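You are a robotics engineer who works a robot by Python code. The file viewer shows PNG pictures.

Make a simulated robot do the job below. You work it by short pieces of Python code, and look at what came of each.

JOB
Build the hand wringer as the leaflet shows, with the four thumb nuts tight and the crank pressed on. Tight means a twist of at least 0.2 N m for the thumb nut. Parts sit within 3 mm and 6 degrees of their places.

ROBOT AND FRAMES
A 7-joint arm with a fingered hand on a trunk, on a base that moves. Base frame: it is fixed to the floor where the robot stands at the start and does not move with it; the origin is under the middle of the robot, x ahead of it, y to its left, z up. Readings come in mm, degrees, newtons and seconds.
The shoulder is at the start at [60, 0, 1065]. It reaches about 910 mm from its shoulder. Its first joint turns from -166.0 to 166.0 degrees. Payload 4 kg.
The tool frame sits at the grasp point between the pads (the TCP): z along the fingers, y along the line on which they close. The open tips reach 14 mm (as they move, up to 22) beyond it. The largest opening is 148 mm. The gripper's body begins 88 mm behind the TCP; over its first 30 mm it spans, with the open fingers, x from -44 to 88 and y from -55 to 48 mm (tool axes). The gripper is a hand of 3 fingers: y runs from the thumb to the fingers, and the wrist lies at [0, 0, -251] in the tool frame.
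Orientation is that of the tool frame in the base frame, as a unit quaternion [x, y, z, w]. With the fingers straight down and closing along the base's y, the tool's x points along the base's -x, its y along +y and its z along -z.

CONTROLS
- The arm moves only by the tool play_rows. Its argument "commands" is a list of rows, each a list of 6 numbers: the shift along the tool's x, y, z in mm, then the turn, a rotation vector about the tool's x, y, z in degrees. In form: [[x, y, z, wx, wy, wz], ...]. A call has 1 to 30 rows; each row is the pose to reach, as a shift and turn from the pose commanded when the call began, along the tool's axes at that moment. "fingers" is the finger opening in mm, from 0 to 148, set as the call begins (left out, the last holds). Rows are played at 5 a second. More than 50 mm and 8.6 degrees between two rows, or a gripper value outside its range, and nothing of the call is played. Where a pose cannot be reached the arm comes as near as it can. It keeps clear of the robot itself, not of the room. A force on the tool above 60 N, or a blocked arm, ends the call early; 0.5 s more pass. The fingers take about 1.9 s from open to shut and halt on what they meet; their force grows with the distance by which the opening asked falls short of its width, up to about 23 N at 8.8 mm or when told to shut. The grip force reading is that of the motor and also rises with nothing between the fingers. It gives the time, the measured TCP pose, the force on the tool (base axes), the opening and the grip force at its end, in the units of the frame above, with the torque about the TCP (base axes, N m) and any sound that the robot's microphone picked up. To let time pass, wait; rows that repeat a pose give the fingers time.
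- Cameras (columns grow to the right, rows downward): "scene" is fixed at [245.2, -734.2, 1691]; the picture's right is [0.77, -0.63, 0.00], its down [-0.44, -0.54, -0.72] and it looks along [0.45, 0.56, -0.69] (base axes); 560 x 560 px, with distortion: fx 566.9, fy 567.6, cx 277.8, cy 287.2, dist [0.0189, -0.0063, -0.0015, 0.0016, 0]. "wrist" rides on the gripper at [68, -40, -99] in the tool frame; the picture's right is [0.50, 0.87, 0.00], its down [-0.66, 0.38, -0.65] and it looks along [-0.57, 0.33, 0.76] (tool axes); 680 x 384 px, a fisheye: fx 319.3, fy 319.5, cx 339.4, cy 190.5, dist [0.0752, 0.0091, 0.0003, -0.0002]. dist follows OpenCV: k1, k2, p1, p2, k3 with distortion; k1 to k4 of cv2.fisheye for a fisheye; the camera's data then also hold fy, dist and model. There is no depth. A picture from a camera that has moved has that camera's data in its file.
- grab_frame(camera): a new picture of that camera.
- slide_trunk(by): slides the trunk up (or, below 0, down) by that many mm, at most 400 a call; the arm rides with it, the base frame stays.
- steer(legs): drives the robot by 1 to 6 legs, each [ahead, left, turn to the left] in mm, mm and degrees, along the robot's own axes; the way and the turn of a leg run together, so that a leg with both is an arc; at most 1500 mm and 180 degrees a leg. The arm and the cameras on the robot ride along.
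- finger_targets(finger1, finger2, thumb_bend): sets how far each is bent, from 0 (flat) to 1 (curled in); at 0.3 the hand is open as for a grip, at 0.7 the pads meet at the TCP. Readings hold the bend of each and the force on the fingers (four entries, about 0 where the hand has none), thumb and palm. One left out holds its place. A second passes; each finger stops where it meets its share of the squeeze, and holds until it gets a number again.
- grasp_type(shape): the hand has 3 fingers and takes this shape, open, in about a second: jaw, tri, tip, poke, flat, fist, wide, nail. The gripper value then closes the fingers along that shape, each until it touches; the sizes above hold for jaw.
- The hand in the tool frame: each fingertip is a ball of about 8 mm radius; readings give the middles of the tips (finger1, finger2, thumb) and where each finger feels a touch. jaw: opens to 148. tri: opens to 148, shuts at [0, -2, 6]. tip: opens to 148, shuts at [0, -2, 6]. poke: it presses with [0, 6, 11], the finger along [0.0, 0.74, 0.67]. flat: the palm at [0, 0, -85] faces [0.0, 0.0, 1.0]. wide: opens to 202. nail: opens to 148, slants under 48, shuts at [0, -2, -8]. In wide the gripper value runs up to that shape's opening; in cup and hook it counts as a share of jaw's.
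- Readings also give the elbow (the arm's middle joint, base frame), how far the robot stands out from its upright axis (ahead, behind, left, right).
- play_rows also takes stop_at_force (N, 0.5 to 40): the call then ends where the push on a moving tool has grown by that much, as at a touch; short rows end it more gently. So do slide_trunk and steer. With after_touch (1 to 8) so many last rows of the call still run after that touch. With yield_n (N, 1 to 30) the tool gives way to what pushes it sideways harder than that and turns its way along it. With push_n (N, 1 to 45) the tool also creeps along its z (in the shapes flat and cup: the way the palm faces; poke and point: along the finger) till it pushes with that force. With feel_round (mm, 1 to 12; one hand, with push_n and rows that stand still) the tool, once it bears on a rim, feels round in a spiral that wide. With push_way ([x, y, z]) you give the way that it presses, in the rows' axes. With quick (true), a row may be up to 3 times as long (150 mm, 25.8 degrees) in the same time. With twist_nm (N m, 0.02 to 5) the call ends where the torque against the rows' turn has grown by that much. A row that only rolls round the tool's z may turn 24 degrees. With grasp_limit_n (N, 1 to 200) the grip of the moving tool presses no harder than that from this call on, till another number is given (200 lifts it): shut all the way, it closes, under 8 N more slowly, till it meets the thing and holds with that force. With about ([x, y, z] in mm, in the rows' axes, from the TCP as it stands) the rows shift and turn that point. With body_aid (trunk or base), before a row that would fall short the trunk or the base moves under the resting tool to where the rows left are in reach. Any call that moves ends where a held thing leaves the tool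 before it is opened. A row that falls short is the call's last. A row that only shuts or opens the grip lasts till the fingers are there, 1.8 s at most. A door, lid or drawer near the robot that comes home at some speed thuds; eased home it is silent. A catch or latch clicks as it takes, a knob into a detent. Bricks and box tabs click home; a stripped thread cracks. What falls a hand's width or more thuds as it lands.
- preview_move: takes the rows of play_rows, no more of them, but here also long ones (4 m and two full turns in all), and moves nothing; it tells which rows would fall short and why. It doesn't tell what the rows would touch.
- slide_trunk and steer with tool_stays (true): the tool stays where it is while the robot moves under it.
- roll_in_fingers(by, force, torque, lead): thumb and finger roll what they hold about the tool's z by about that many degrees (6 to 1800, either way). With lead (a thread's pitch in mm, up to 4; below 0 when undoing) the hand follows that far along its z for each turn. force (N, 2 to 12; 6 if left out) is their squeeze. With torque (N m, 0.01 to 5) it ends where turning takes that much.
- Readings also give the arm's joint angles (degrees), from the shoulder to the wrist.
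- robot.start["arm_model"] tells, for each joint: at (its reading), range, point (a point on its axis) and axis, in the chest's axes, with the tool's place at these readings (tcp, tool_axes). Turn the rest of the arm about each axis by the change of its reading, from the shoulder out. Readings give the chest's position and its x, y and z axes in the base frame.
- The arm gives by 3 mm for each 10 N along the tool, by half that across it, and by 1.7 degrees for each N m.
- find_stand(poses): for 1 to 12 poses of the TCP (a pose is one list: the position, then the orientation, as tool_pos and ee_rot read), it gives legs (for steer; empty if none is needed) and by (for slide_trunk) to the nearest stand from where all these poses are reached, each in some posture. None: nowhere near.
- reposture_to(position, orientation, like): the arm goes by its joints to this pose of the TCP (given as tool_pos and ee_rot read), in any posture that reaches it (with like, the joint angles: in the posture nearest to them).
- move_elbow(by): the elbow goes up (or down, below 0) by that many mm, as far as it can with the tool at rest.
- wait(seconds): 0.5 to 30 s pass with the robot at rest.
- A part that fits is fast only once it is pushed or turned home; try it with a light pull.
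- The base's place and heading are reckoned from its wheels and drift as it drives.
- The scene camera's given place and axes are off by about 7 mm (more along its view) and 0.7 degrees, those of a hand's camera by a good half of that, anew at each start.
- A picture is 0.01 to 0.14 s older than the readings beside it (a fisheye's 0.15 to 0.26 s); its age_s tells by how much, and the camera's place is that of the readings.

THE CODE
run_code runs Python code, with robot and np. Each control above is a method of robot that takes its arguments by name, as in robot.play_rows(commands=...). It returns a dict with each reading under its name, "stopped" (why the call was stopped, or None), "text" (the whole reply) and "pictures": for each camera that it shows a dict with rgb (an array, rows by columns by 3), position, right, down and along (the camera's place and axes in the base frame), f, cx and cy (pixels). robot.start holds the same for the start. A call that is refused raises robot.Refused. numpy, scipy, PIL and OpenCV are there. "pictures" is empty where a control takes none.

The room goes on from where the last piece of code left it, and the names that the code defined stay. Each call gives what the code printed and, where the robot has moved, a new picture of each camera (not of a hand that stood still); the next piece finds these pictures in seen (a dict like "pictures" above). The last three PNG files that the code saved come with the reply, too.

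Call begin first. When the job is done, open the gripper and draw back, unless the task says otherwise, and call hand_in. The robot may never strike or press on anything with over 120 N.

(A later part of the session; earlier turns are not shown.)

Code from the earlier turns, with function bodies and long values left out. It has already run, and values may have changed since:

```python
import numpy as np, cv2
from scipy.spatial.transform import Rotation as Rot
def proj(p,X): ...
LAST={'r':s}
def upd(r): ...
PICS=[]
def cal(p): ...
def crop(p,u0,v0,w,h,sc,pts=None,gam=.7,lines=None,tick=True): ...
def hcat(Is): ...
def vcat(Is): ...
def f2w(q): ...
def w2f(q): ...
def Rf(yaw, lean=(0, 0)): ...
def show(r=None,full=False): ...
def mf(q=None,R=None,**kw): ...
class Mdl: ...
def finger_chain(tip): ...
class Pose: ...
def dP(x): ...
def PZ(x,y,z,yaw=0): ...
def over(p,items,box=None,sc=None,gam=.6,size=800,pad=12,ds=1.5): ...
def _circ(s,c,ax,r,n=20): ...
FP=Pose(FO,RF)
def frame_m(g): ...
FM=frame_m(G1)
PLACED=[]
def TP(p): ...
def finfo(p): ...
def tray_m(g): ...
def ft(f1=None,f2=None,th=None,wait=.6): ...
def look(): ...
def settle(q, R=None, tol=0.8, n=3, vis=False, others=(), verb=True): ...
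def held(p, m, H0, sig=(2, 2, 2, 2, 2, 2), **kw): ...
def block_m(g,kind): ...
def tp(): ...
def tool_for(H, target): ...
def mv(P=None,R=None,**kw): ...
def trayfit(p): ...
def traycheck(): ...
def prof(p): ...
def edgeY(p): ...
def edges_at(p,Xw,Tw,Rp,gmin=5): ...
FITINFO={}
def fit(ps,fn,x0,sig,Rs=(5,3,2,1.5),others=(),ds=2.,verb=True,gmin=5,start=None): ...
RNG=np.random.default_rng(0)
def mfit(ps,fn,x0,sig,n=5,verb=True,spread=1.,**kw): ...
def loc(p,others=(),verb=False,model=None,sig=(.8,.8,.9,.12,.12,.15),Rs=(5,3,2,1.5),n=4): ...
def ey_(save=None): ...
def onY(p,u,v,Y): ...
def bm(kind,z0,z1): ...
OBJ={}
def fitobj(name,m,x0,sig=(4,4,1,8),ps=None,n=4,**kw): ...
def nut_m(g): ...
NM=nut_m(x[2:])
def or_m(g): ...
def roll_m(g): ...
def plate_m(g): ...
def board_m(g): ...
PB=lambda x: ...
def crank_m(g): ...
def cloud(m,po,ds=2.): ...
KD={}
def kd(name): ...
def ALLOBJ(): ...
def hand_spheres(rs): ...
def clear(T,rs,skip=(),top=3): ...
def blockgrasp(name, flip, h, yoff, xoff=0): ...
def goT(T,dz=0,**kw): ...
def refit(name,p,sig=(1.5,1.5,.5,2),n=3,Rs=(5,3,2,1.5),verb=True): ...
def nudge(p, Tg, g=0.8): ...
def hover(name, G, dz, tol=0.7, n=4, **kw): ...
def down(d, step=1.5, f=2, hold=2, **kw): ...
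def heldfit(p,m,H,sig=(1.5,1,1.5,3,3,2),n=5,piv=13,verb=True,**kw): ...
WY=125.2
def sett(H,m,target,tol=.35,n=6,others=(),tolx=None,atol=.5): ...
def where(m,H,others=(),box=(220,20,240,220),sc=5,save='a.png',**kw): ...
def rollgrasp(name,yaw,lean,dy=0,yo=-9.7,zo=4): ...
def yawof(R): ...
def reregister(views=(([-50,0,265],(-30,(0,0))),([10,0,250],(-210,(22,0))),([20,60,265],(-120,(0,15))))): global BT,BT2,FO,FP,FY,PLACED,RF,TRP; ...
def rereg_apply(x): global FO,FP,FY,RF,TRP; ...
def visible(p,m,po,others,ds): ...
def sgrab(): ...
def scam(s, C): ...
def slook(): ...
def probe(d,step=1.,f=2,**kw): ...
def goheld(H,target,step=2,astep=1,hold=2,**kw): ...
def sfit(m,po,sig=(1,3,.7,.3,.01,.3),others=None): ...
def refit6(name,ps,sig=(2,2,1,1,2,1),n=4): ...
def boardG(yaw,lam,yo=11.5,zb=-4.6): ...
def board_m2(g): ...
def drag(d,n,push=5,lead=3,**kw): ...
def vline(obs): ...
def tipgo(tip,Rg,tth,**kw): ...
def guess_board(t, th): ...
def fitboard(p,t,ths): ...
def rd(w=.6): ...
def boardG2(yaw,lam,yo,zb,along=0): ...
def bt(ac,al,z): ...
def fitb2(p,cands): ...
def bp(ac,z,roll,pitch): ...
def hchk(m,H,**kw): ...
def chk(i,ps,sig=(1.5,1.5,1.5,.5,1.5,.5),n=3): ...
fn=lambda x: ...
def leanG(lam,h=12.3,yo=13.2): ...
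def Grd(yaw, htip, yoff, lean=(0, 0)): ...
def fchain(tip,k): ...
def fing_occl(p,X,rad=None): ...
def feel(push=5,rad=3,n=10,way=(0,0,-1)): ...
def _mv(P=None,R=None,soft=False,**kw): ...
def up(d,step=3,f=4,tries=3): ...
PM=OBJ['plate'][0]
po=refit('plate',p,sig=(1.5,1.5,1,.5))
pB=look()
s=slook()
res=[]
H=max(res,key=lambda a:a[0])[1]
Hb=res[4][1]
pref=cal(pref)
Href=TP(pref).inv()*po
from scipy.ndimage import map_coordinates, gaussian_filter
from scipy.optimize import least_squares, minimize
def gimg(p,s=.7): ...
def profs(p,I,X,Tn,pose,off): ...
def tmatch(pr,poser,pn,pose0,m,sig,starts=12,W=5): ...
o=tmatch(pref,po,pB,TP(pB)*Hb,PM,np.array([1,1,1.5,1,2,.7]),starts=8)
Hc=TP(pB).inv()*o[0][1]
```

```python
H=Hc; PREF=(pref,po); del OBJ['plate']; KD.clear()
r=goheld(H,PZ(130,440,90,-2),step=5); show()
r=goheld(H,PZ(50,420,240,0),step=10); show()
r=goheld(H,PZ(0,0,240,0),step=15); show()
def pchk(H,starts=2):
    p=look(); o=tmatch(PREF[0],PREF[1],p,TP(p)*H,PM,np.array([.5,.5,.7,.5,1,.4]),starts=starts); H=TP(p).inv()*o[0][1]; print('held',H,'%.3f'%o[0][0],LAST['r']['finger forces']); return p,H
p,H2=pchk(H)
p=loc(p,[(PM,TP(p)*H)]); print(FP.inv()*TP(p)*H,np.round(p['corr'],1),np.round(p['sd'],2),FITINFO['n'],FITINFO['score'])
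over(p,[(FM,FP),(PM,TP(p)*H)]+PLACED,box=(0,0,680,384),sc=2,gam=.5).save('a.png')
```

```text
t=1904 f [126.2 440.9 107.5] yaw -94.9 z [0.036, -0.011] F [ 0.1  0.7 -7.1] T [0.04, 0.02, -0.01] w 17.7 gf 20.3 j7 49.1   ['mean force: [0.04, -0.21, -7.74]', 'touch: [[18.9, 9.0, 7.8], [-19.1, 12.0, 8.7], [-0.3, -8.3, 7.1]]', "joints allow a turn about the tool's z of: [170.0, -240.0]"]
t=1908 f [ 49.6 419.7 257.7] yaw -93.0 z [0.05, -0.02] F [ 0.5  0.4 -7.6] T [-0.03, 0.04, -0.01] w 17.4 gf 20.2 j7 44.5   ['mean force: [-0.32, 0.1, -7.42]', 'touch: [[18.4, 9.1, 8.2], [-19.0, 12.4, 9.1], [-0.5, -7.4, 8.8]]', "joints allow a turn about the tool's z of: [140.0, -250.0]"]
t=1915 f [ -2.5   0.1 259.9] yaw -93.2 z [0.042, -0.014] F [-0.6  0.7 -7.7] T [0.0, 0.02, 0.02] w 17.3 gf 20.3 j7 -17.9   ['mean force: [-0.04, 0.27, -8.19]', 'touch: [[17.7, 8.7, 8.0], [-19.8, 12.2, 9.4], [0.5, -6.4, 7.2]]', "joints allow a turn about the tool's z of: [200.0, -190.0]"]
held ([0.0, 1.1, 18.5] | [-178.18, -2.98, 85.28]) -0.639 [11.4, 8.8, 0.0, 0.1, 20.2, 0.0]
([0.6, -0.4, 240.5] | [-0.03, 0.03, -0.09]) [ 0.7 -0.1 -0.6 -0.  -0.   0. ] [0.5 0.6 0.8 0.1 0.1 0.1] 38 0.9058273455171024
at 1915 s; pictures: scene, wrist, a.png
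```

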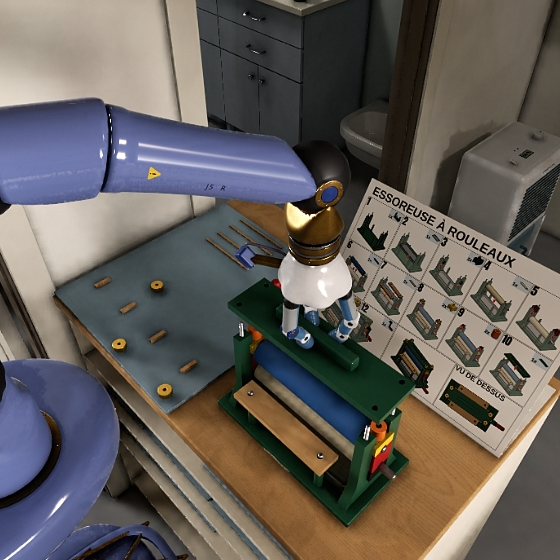

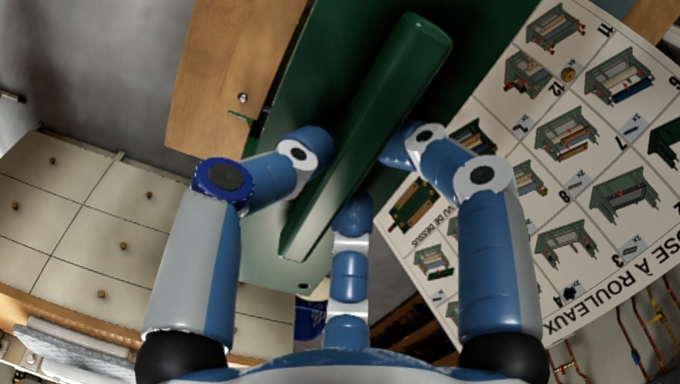

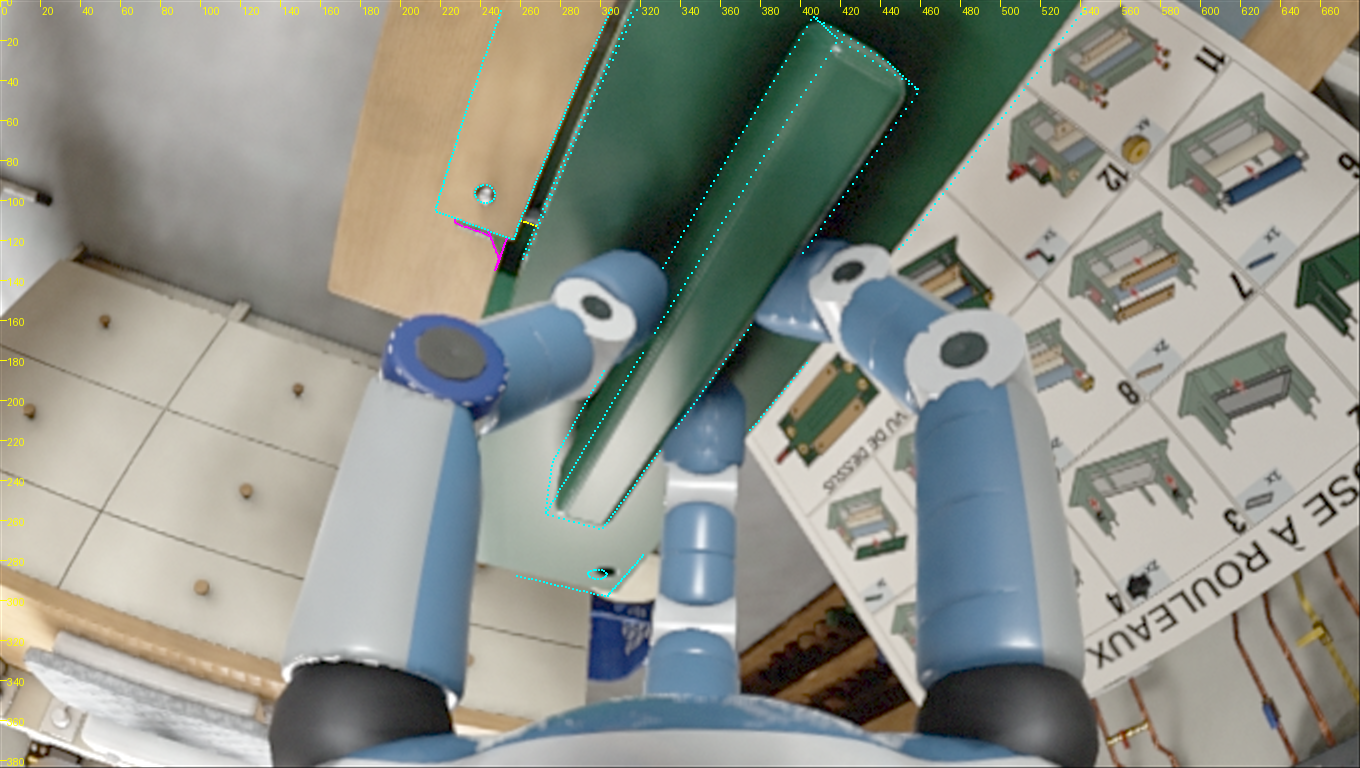

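```python
H=H2
r=goheld(H,PZ(0,0,219,0),step=2,stop_at_force=3); show()
r=rd(1)
p,H=pchk(H)
pw=FP.inv()*TP(p)*H; print('wrist',pw)
s=slook()
x=mfit([s],lambda x:(PM,FP*pw*dP(x)),np.zeros(6),(2,2,.5,.4,.8,.6),n=6,Rs=(2.5,2,1.5),ds=1.5); print('scene',pw*dP(x))
over(s,[(PM,FP*pw*dP(x)),(FM,FP)]+PLACED,box=(220,280,200,190),sc=6,gam=.5).save('a.png')
crop(s,220,280,200,190,6,gam=.5).save('b.png')
```

```text
t=1918 f [ -1.3  -0.7 236.7] yaw -94.7 z [0.057, -0.03] F [ 0.9 -0.4 -8.2] T [0.01, 0.02, -0.03] w 17.3 gf 20.0 j7 -15.3   ['mean force: [0.24, -0.22, -8.54]', 'touch: [[17.9, 8.8, 7.7], [-18.3, 11.7, 8.9], [-0.8, -6.4, 8.2]]', "joints allow a turn about the tool's z of: [200.0, -200.0]"]
tip [-12.8  -0.1 227.7] [-0.1, -12.0, 8.3] ['mean force: [0.04, 0.15, -8.14]'] [11.4, 8.6, 0.0, 0.0, 20.3, 0.0] [[17.4, 9.7, 7.8], [-18.0, 11.4, 9.2], [-0.2, -6.8, 7.6]]
held ([0.1, 1.0, 18.4] | [-177.96, -3.02, 85.11]) -0.667 [11.4, 8.6, 0.0, 0.0, 20.3, 0.0]
wrist ([1.0, -0.7, 218.7] | [0.24, -0.28, 0.25])
mfit [-0.53, -0.46, -1.14, -0.59, -0.15, -0.46] sd [0.25, 0.19, 0.41, 0.09, 0.16, 0.06] n 1157 score 0.72
scene ([0.5, -1.2, 217.6] | [-0.35, -0.43, -0.21])
at 1919 s; pictures: scene, wrist, a.png, b.png
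```

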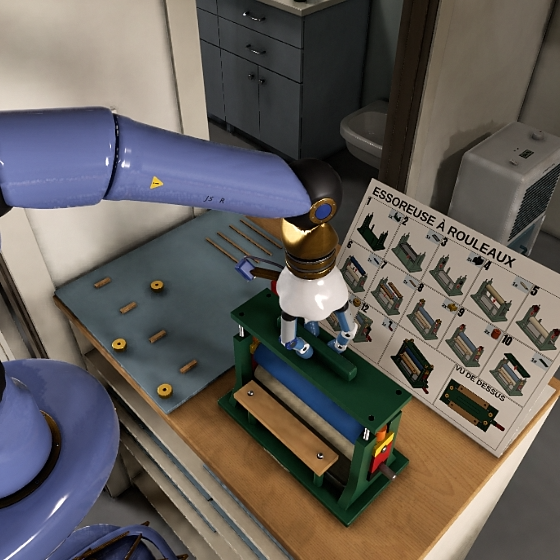

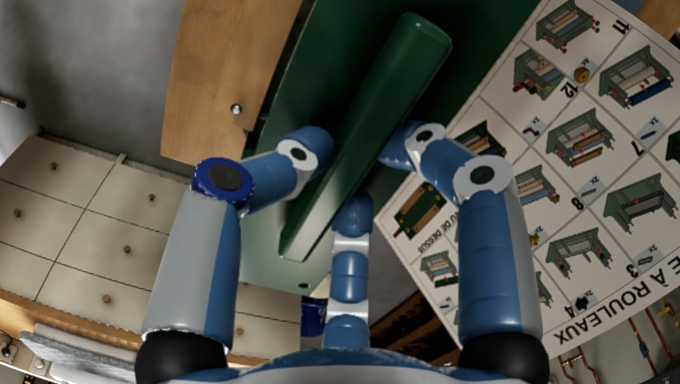

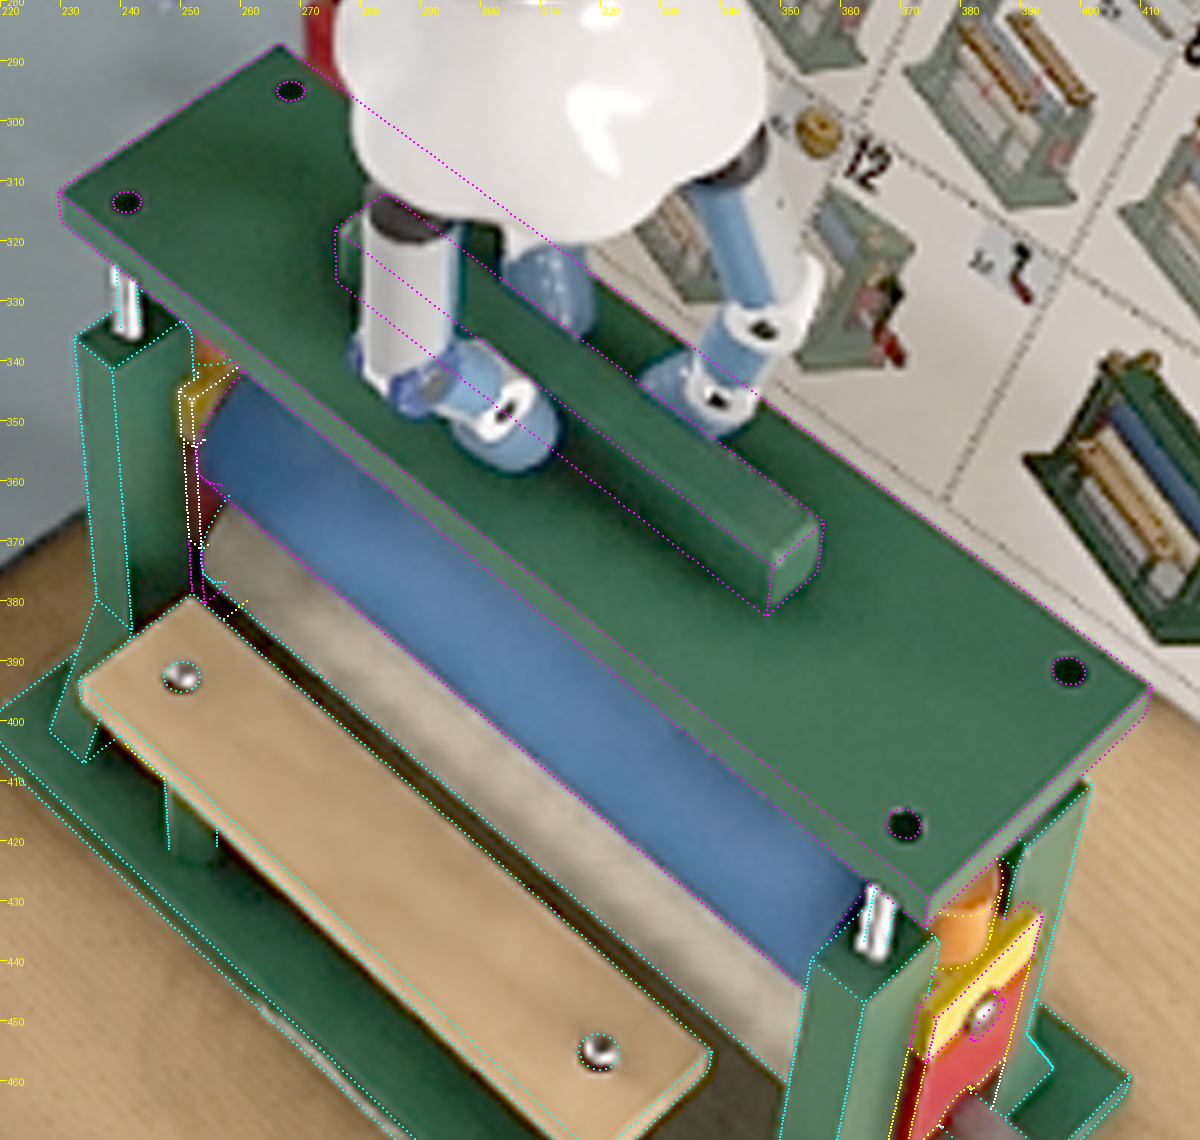

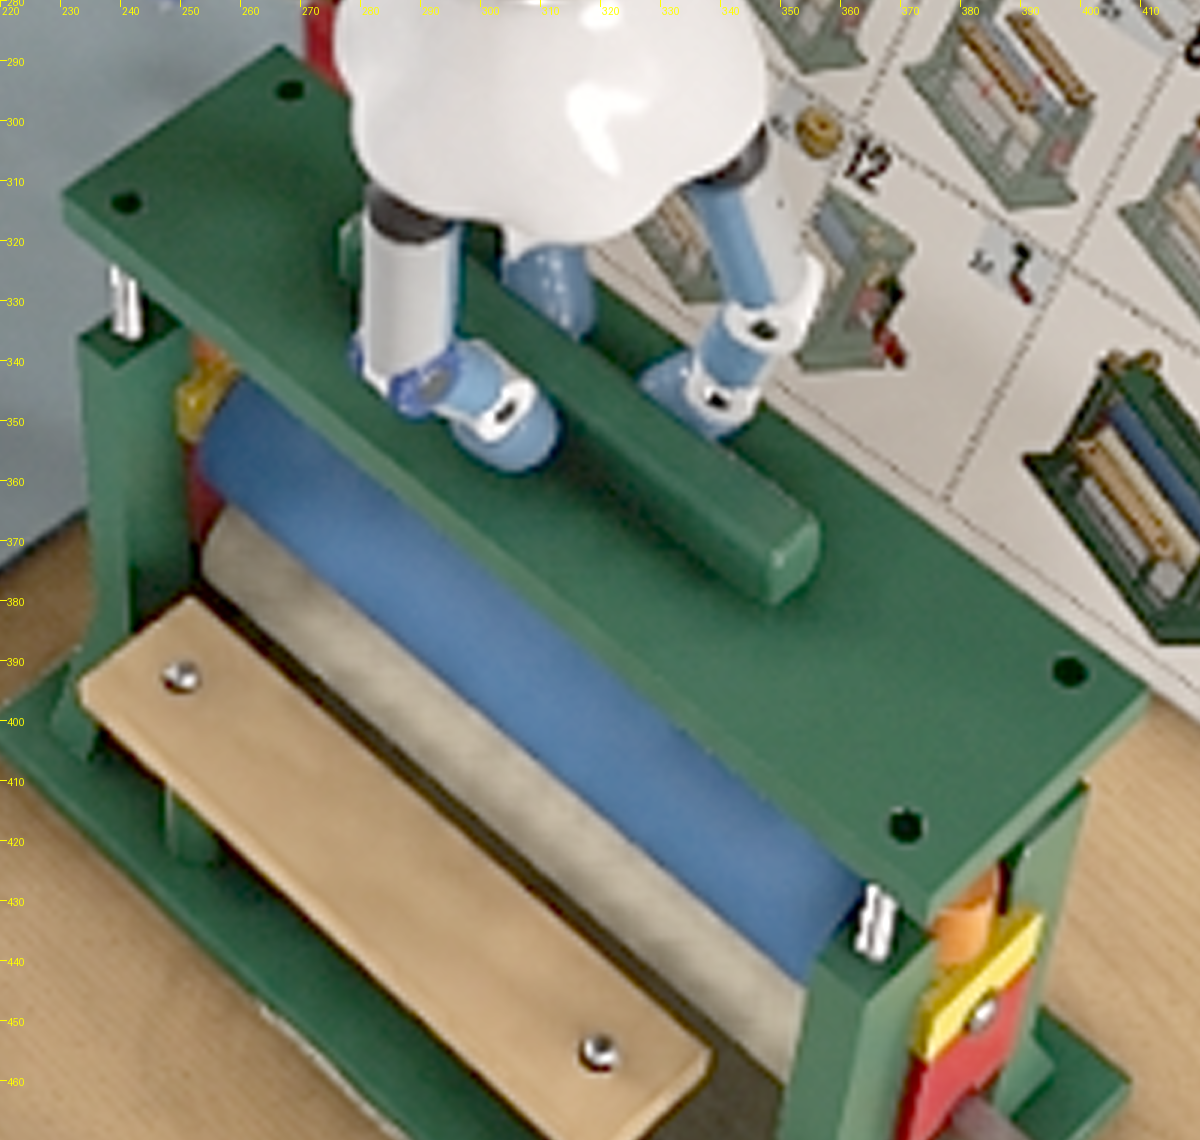

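```python
def splate(pw,sig=(2,2,.5,.4,.8,.6),save=True):
    s=slook()
    x=mfit([s],lambda x:(PM,FP*pw*dP(x)),np.zeros(6),sig,n=5,Rs=(2.5,2,1.5),ds=1.5,verb=False); q=pw*dP(x); print('scene',q,'%.2f'%FITINFO['score'])
    if save: over(s,[(PM,FP*q),(FM,FP)]+PLACED,box=(220,280,200,190),sc=6,gam=.5).save('a.png')
    return s,q
r=probe([-.3,1.,-3],step=.5,f=3)
r=down(14,step=.6,f=3)
r=rd(.6)
p,H=pchk(H); pw=FP.inv()*TP(p)*H; print('wrist',pw)
s,ps_=splate(pw)
```

```text
t=1921 f [ -0.1   0.2 233.9] yaw -94.5 z [0.056, -0.031] F [-0.5  0.1 -8.1] T [0.04, -0.01, -0.01] w 17.3 gf 20.2 j7 -15.1   ['touch: [[18.1, 9.2, 8.5], [-17.6, 13.0, 9.0], [-0.2, -6.9, 7.3]]', "joints allow a turn about the tool's z of: [200.0, -200.0]"]
t=1926 f [ -2.6   0.6 218.7] yaw -94.5 z [0.056, -0.031] F [-1.8 -0.1 -8.4] T [-0.01, 0.01, 0.01] w 16.9 gf 20.8 j7 -14.4   ['mean force: [-1.07, -0.04, -8.17]', 'touch: [[18.0, 8.9, 8.7], [-17.7, 11.9, 7.6], [0.2, -7.5, 7.9]]', "joints allow a turn about the tool's z of: [200.0, -200.0]"]
tip [-14.1   1.1 209.7] [-0.1, -12.0, 8.3] ['mean force: [-1.53, -0.02, -8.64]'] [11.4, 8.6, 0.1, 0.0, 21.3, 0.1] [[18.4, 8.6, 8.2], [-17.8, 12.2, 8.5], [-0.5, -6.6, 7.9]]
held ([-0.0, 0.7, 18.4] | [-177.6, -3.65, 84.96]) -0.616 [11.4, 8.6, 0.1, 0.0, 21.3, 0.1]
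wrist ([0.0, 1.3, 200.7] | [0.64, 0.47, 0.46])
scene ([0.7, 0.6, 199.6] | [-0.16, 0.26, -0.23]) 0.71
at 1927 s; pictures: scene, wrist, a.png
```

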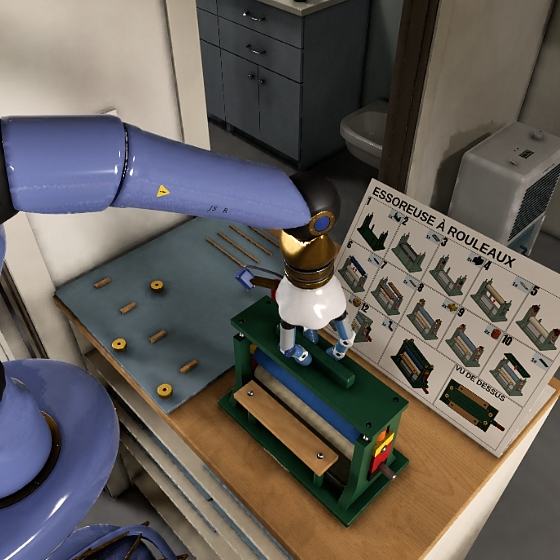

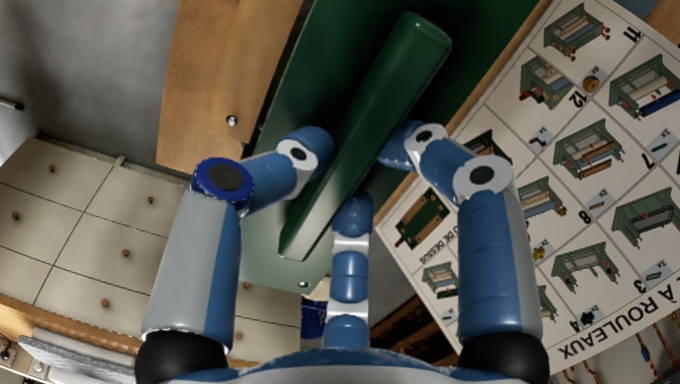

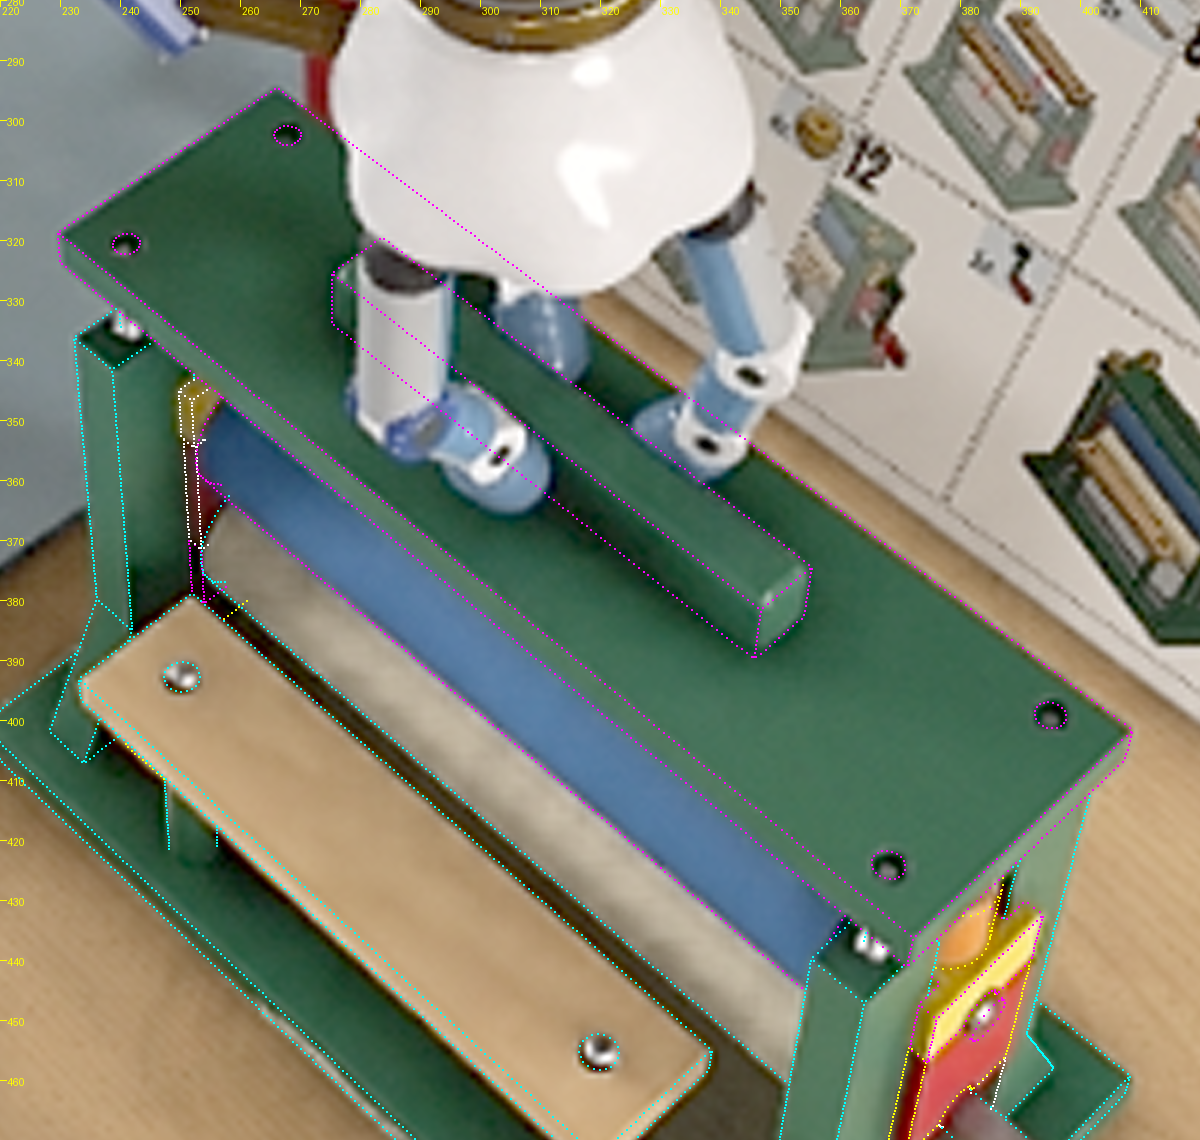

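```python
r=down(26,step=1,f=7)
r=rd(.6)
p,H=pchk(H); pw=FP.inv()*TP(p)*H; print('wrist',pw)
s,ps_=splate(pw)
```

```text
t=1932 f [ -0.4   1.1 201.8] yaw -94.5 z [0.056, -0.031] F [-0.9  0.6 -6.9] T [0.0, 0.03, 0.0] w 16.8 gf 21.8 j7 -13.6 | stop: stopped in row 23: the force on the tool changed by as much as was asked; the commanded pose now lies on the row's line, as far along as the tool got ['touch: [[16.9, 8.9, 7.9], [-18.1, 12.7, 8.3], [1.4, -7.2, 7.7]]', "joints allow a turn about the tool's z of: [200.0, -200.0]", "stopped in row 23: the force on the tool changed by as much as was asked; the commanded pose now lies on the row's line, as far along as the tool got"]
tip [-11.8   2.7 194.2] [0.9, -11.9, 6.9] ['mean force: [-1.08, 0.51, -7.16]'] [12.1, 8.6, 0.0, 0.0, 22.2, 0.1] [[18.1, 8.7, 8.5], [-18.2, 12.0, 8.4], [-0.2, -7.4, 8.2]]
held ([0.1, 0.7, 18.9] | [-177.77, -3.79, 84.94]) -0.626 [12.1, 8.6, 0.0, 0.0, 22.2, 0.1]
wrist ([1.4, 0.9, 183.1] | [0.41, 0.54, 0.39])
scene ([-0.1, 0.2, 181.9] | [-0.27, 0.8, -0.16]) 0.69
at 1933 s; pictures: scene, wrist, a.png
```

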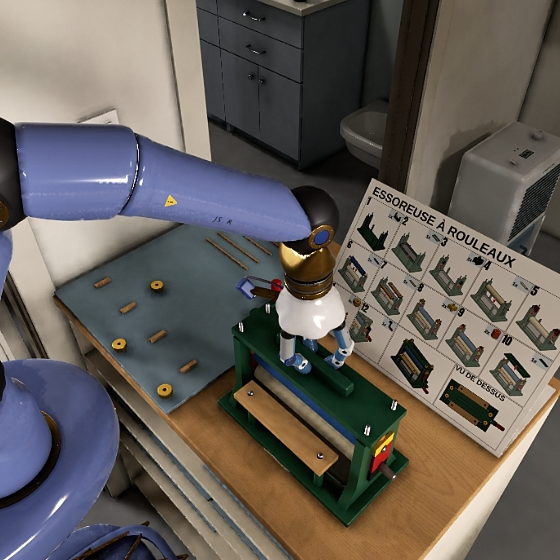

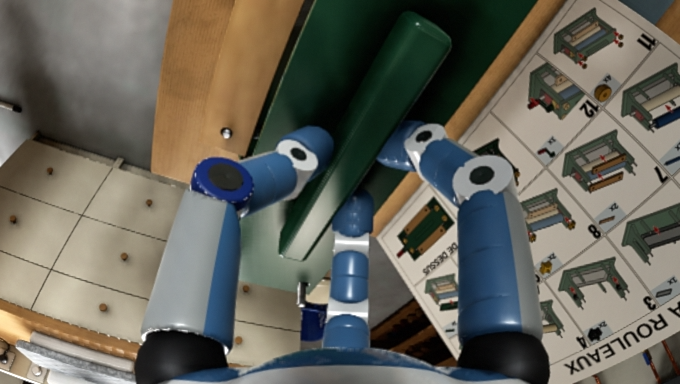

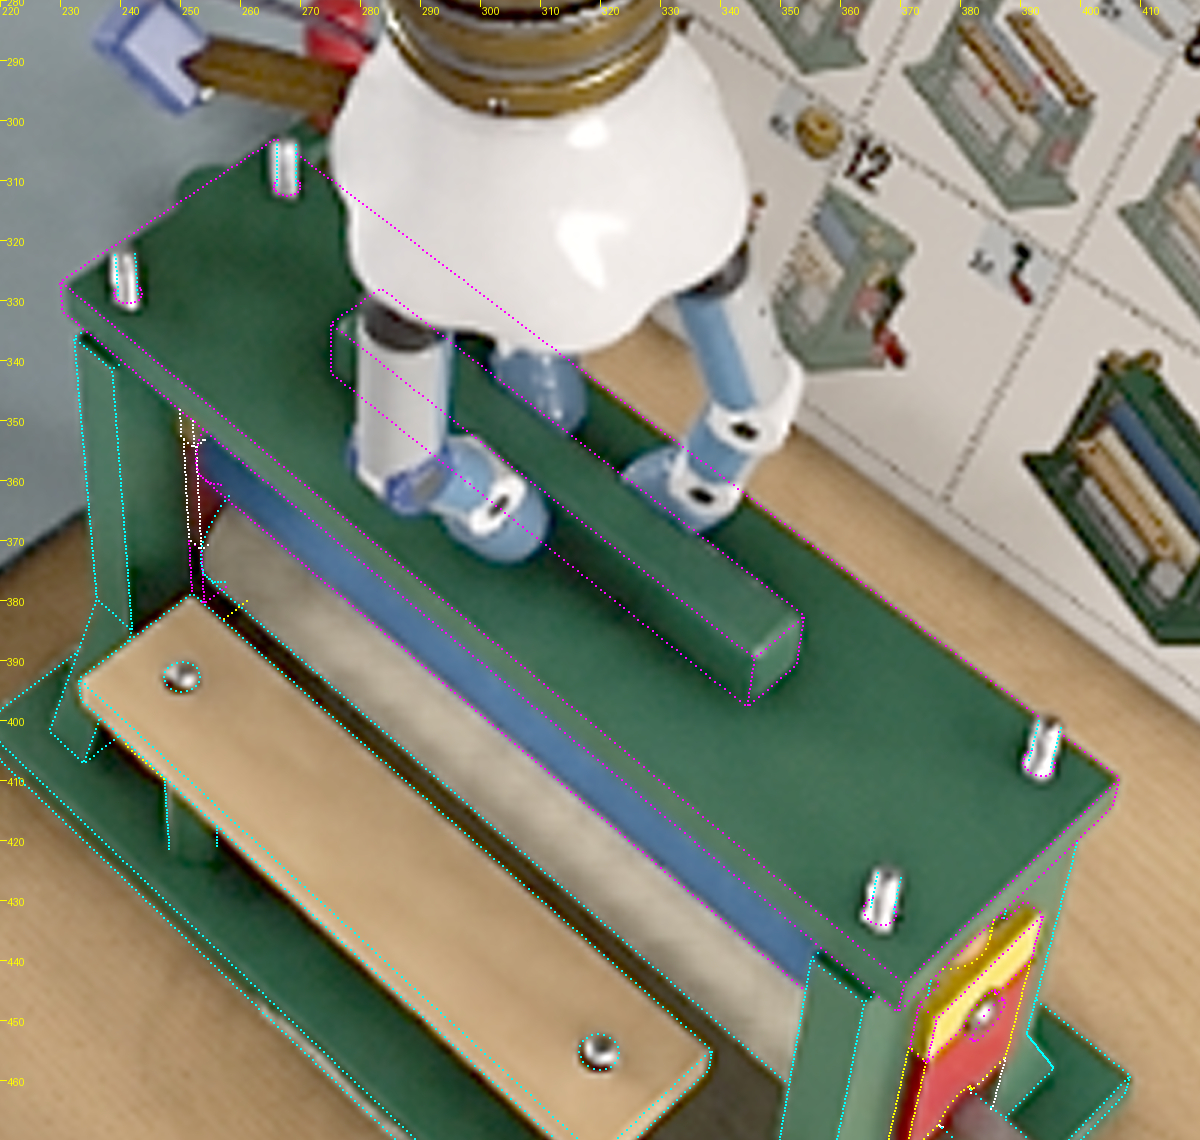

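```python
r=down(3.5,step=.5,f=None)
r=rd(.5)
if r['contact_force'][2]<-3: r=down(2,step=.5,f=None); r=rd(.5)
r=ft(.535,.535,.6,wait=1)
r=up(50)
PLACED.append((PM,FP*PZ(0,0,180.2)))
s,ps_=splate(PZ(0,0,180.2),sig=(1,1,1,.4,.8,.4))
```

```text
t=1935 f [ -1.5   2.  199.9] yaw -94.5 z [0.059, -0.031] F [1.  1.2 2.7] T [-0.02, 0.0, 0.0] w 17.8 gf 16.3 j7 -13.6   ['mean force: [0.74, 1.61, 2.48]', 'touch: [[17.6, 9.1, 6.8], [-17.9, 12.2, 7.8], [-0.4, -6.1, 7.0]]', "joints allow a turn about the tool's z of: [200.0, -200.0]"]
tip [-12.3   2.2 192.8] [0.0, -11.2, 7.1] ['mean force: [0.85, 1.79, 1.79]'] [13.2, 9.7, 0.0, 0.1, 22.2, 0.0] [[18.0, 10.1, 7.1], [-16.3, 13.3, 8.4], [-0.4, -7.2, 7.3]]
tips [[33.6, 19.9, 6.4], [-32.6, 22.5, 7.3], [-0.5, -23.6, 7.0]] ff [0.0, 0.8, 0.0, 0.0, 4.6, 0.1] [None, [-34.2, 14.9, 5.8], [5.5, -25.3, 15.0]] 
t=1938 f [ -1.1   2.7 200.2] yaw -94.4 z [0.057, -0.033] F [ 0.8  0.  -0.5] T [0.01, -0.02, 0.03] w 42.4 gf 0.5 j7 -13.6 | stop: stopped in row 3: the held thing left the tool; the commanded pose is now the measured one ["joints allow a turn about the tool's z of: [200.0, -200.0]", 'stopped in row 3: the held thing left the tool; the commanded pose is now the measured one']
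t=1942 f [ -1.2   2.  249.9] yaw -94.5 z [0.057, -0.033] F [ 0.3  0.4 -0.7] T [-0.02, -0.02, 0.02] w 42.4 gf 0.0 j7 -16.1   ['mean force: [-0.05, -0.14, 0.45]', "joints allow a turn about the tool's z of: [200.0, -200.0]"]
scene ([1.5, 1.7, 179.1] | [-0.13, 0.24, -0.09]) 0.69
at 1943 s; pictures: scene, wrist, a.png
```

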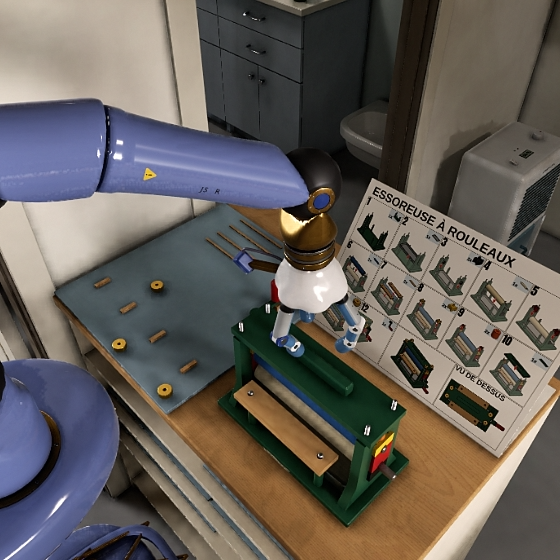

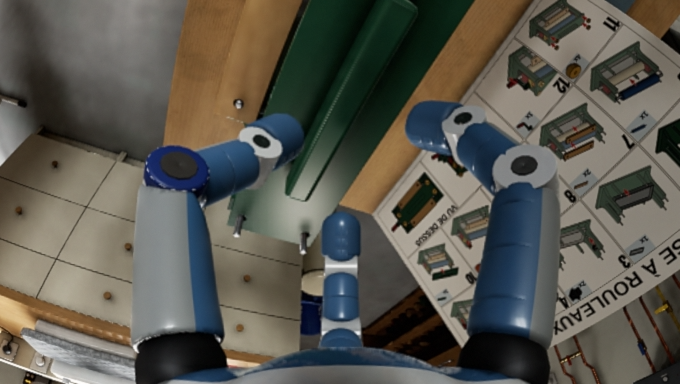

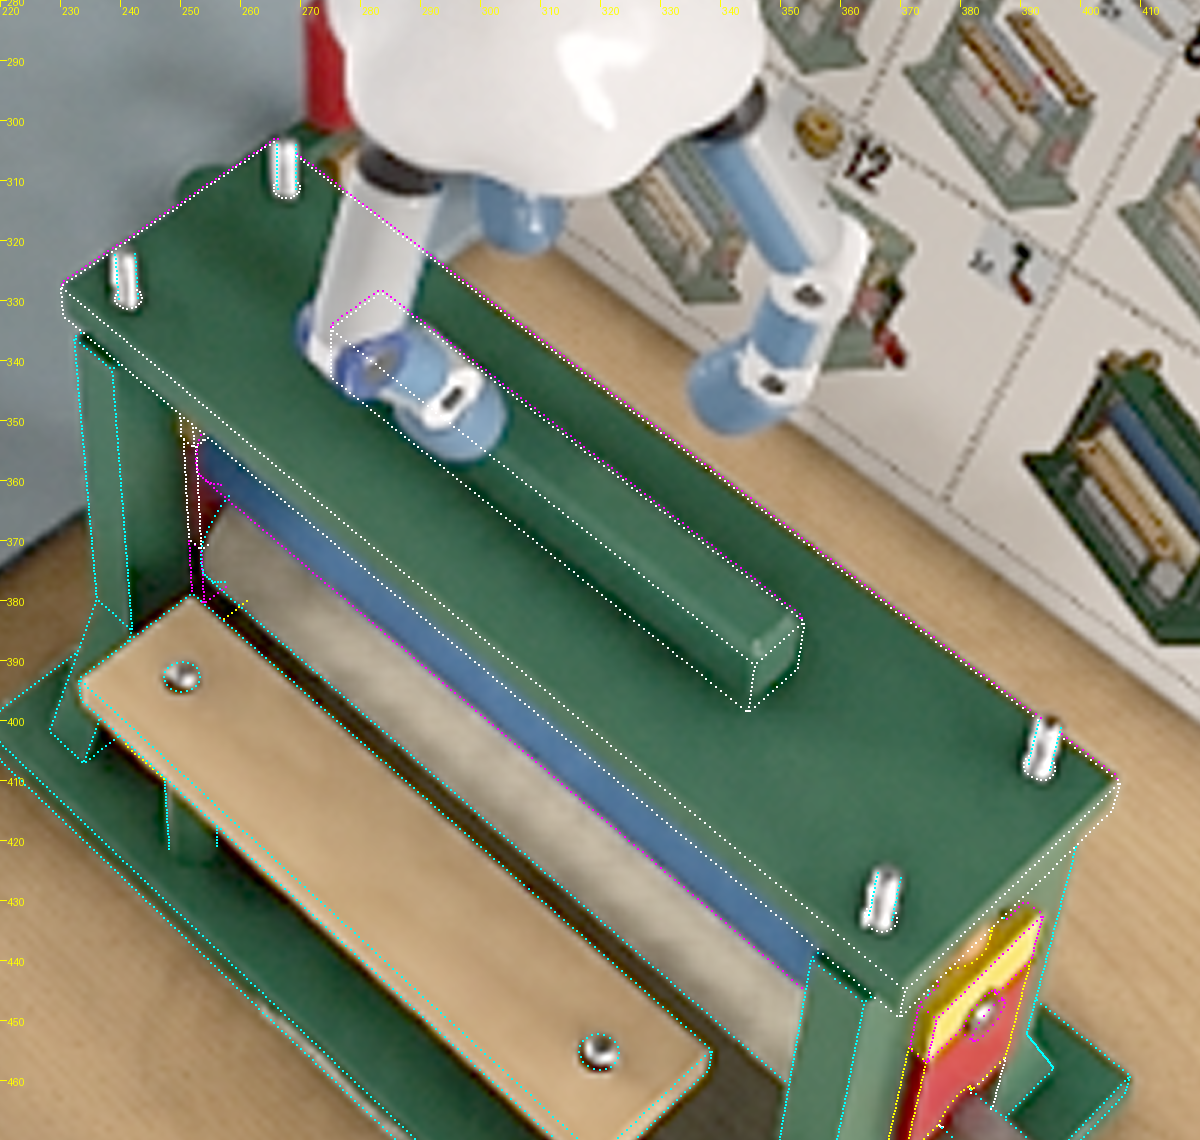

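```python
r=mf([0,150,270],step=15)
r=mf([0,260,250],Rf(-115,(0,-25)),step=20)
r=ft(.35,.35,.35,wait=0)
r=mf([-15,235,175],step=10,stop_at_force=4)
p3=loc(look())
po=chk(-1,[p3],sig=(1,1,1,.3,.7,.3))
u=proj(p3,f2w([0,WY,170])[None])[0]; print(u)
b=(u[0]-70,u[1]-60,140,120)
hcat([over(p3,[(PM,po),(FM,FP)]+PLACED[:-1],box=b,sc=6,gam=.5),crop(p3,*b,6,gam=.5)]).save('a.png')
print(NM.C, NM.O if hasattr(NM,'O') else '', FM.C)
```

```text
t=1945 f [  1.5 149.8 270.2] yaw -94.5 z [0.057, -0.033] F [-0.8  0.1 -0.6] T [0.01, 0.02, -0.01] w 42.4 gf 0.0 j7 -0.2   ["joints allow a turn about the tool's z of: [170.0, -220.0]"]
t=1947 f [ -1.1 259.1 248.1] yaw -112.7 z [0.003, -0.424] F [-0.8 -1.   0.6] T [0.02, -0.01, -0.03] w 42.4 gf 0.0 j7 65.2   ["joints allow a turn about the tool's z of: [110.0, -260.0]"]
tips [[62.7, 35.7, 6.5], [-61.7, 35.5, 6.7], [-0.4, -73.5, 5.8]] ff [0.1, 0.1, 0.0, 0.0, 0.0, 0.0] None 
t=1952 f [-15.5 236.  176.5] yaw -112.7 z [0.002, -0.422] F [ 0.6  0.2 -0.4] T [-0.03, -0.01, 0.02] w 111.6 gf 0.1 j7 71.1   ["joints allow a turn about the tool's z of: [110.0, -270.0]"]
-1 ([0.1, 1.5, 180.7] | [-0.38, 0.09, -0.2]) score 0.36 476
[346.6 236.5]
[(array([0., 0., 6.]), array([ 0. ,  0. , 15.7]), np.float64(12.819918972666647))] [] [(array([ -28. , -125.2,  168.7]), array([ -28. , -125.2,  197.7]), 2.5), (array([-58., -75.,  13.]), array([-58. , -75. ,  85.7]), np.float64(6.7410061144706965)), (array([  28. , -125.2,  168.7]), array([  28. , -125.2,  197.7]), 2.5), (array([ 58., -75.,  13.]), array([ 58. , -75. ,  85.7]), np.float64(6.7410061144706965)), (array([-28. , 125.2, 168.7]), array([-28. , 125.2, 197.7]), 2.5), (array([-58.,  75.,  13.]), array([-58. ,  75. ,  85.7]), np.float64(6.7410061144706965)), (array([ 28. , 125.2, 168.7]), array([ 28. , 125.2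, 197.7]), 2.5), (array([58., 75., 13.]), array([58. , 75. , 85.7]), np.float64(6.7410061144706965))]
at 1952 s; pictures: scene, wrist, a.png
```

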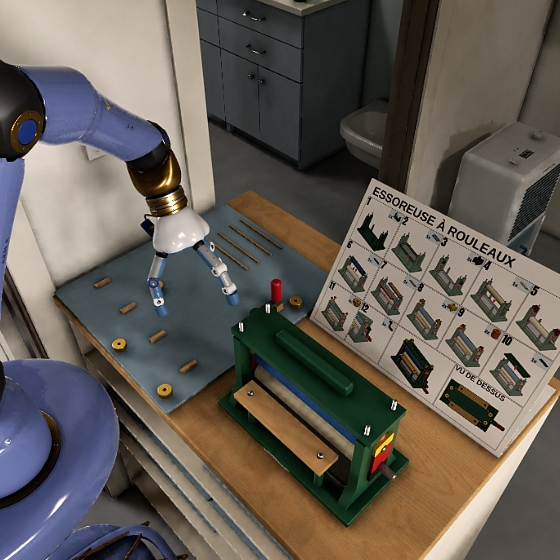

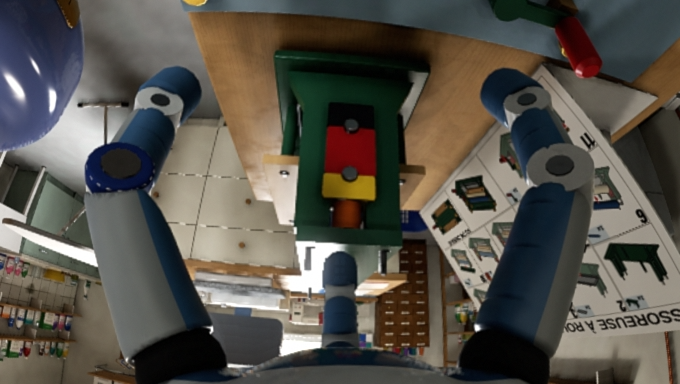

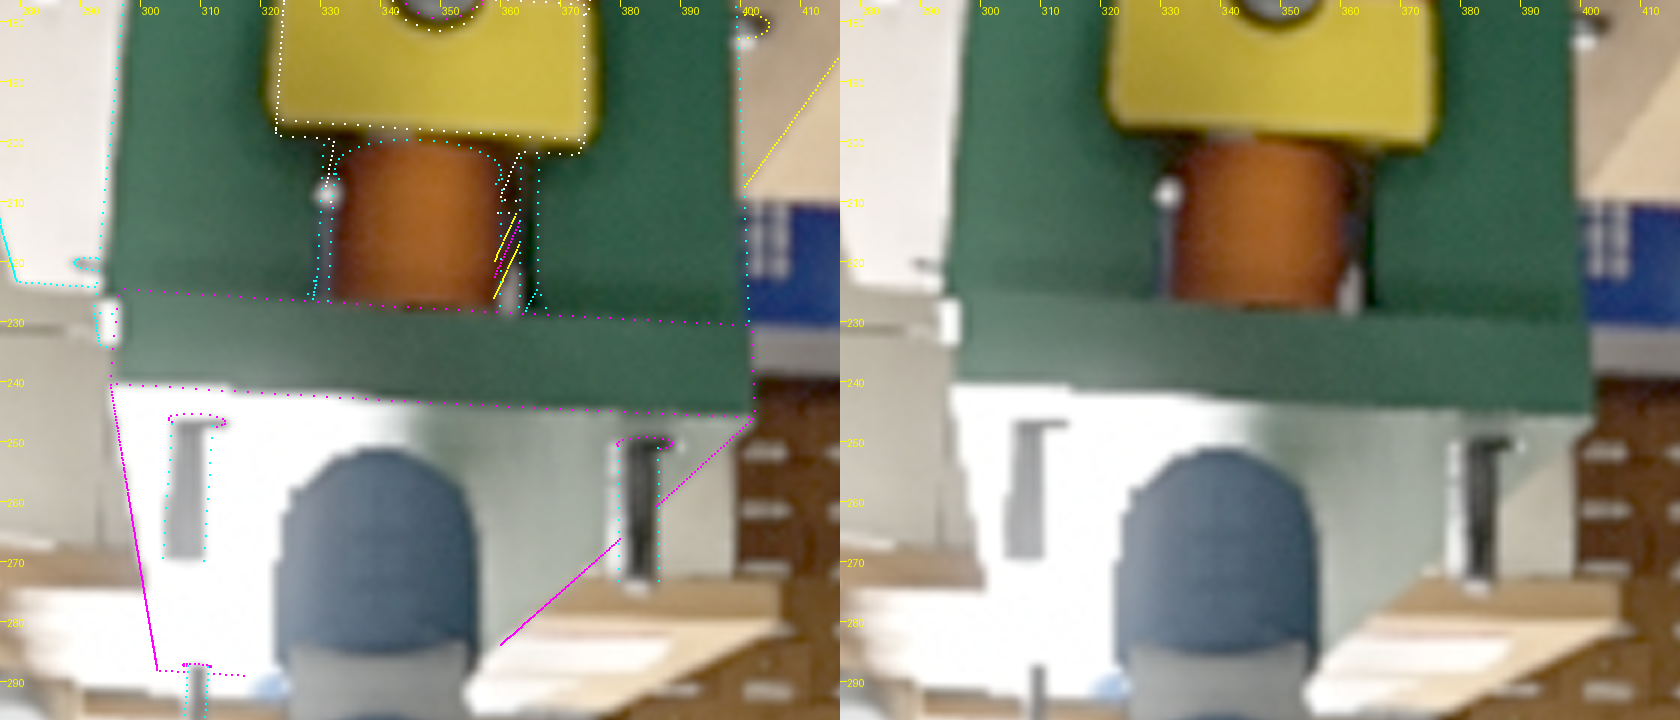

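```python
PLACED[-1]=(PM,FP*PZ(0.2,0.3,180.5))
r=mf([-30,270,240],step=15)
r=upd(robot.grasp_type(shape='jaw'))
r=mf([-125,262,75],Rf(-120),step=15,fingers=60)
pn1=look(); po=refit('nut2',pn1,sig=(2,2,.5,.01)); print(FP.inv()*po)
r=mf([-125,300,40],Rf(-120),step=6,stop_at_force=2)
pn2=look(); po2=refit('nut2',pn2,sig=(2,2,.5,.01)); print(FP.inv()*po2)
ims=[]
for q_,o_ in ((pn1,po),(pn2,po2)):
    u=proj(q_,o_([[0,0,8]]))[0]; b=(u[0]-40,u[1]-40,80,80); ims+=[vcat([over(q_,[(NM,o_)],box=b,sc=7,gam=.6),crop(q_,*b,7,gam=.6)])]
hcat(ims).save('a.png')
```

```text
t=1953 f [-29.1 270.6 238.2] yaw -112.7 z [0.002, -0.422] F [ 0.8  0.3 -0.3] T [0.01, 0.01, 0.01] w 111.6 gf 0.0 j7 67.0   ["joints allow a turn about the tool's z of: [110.0, -270.0]"]
t=1957 f [-125.6  263.8   76.7] yaw -120.0 z [0.004, 0.002] F [ 0.2 -0.3  1.3] T [0.0, -0.01, -0.03] w 61.2 gf 0.0 j7 60.0   ["joints allow a turn about the tool's z of: [200.0, -280.0]"]
mfit [0.47, 2.19, -0.1, -0.0] sd [0.1, 0.38, 0.46, 0.01] n 72 score 0.59
([-130.0, 225.6, 7.9] | [0.0, 0.0, -0.0])
t=1960 f [-126.8  299.6   40.7] yaw -120.0 z [0.004, 0.0] F [ 0.7 -0.6  0.3] T [0.03, 0.03, 0.01] w 61.2 gf 0.1 j7 79.3   ["joints allow a turn about the tool's z of: [190.0, -290.0]"]
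fit: nothing visible
mfit [0.51, 3.82, -0.31, -0.0] sd [0.18, 0.73, 0.48, 0.01] n 15 score 0.73
([-129.9, 227.2, 7.7] | [0.0, 0.0, -0.0])
at 1960 s; pictures: scene, wrist, a.png
```

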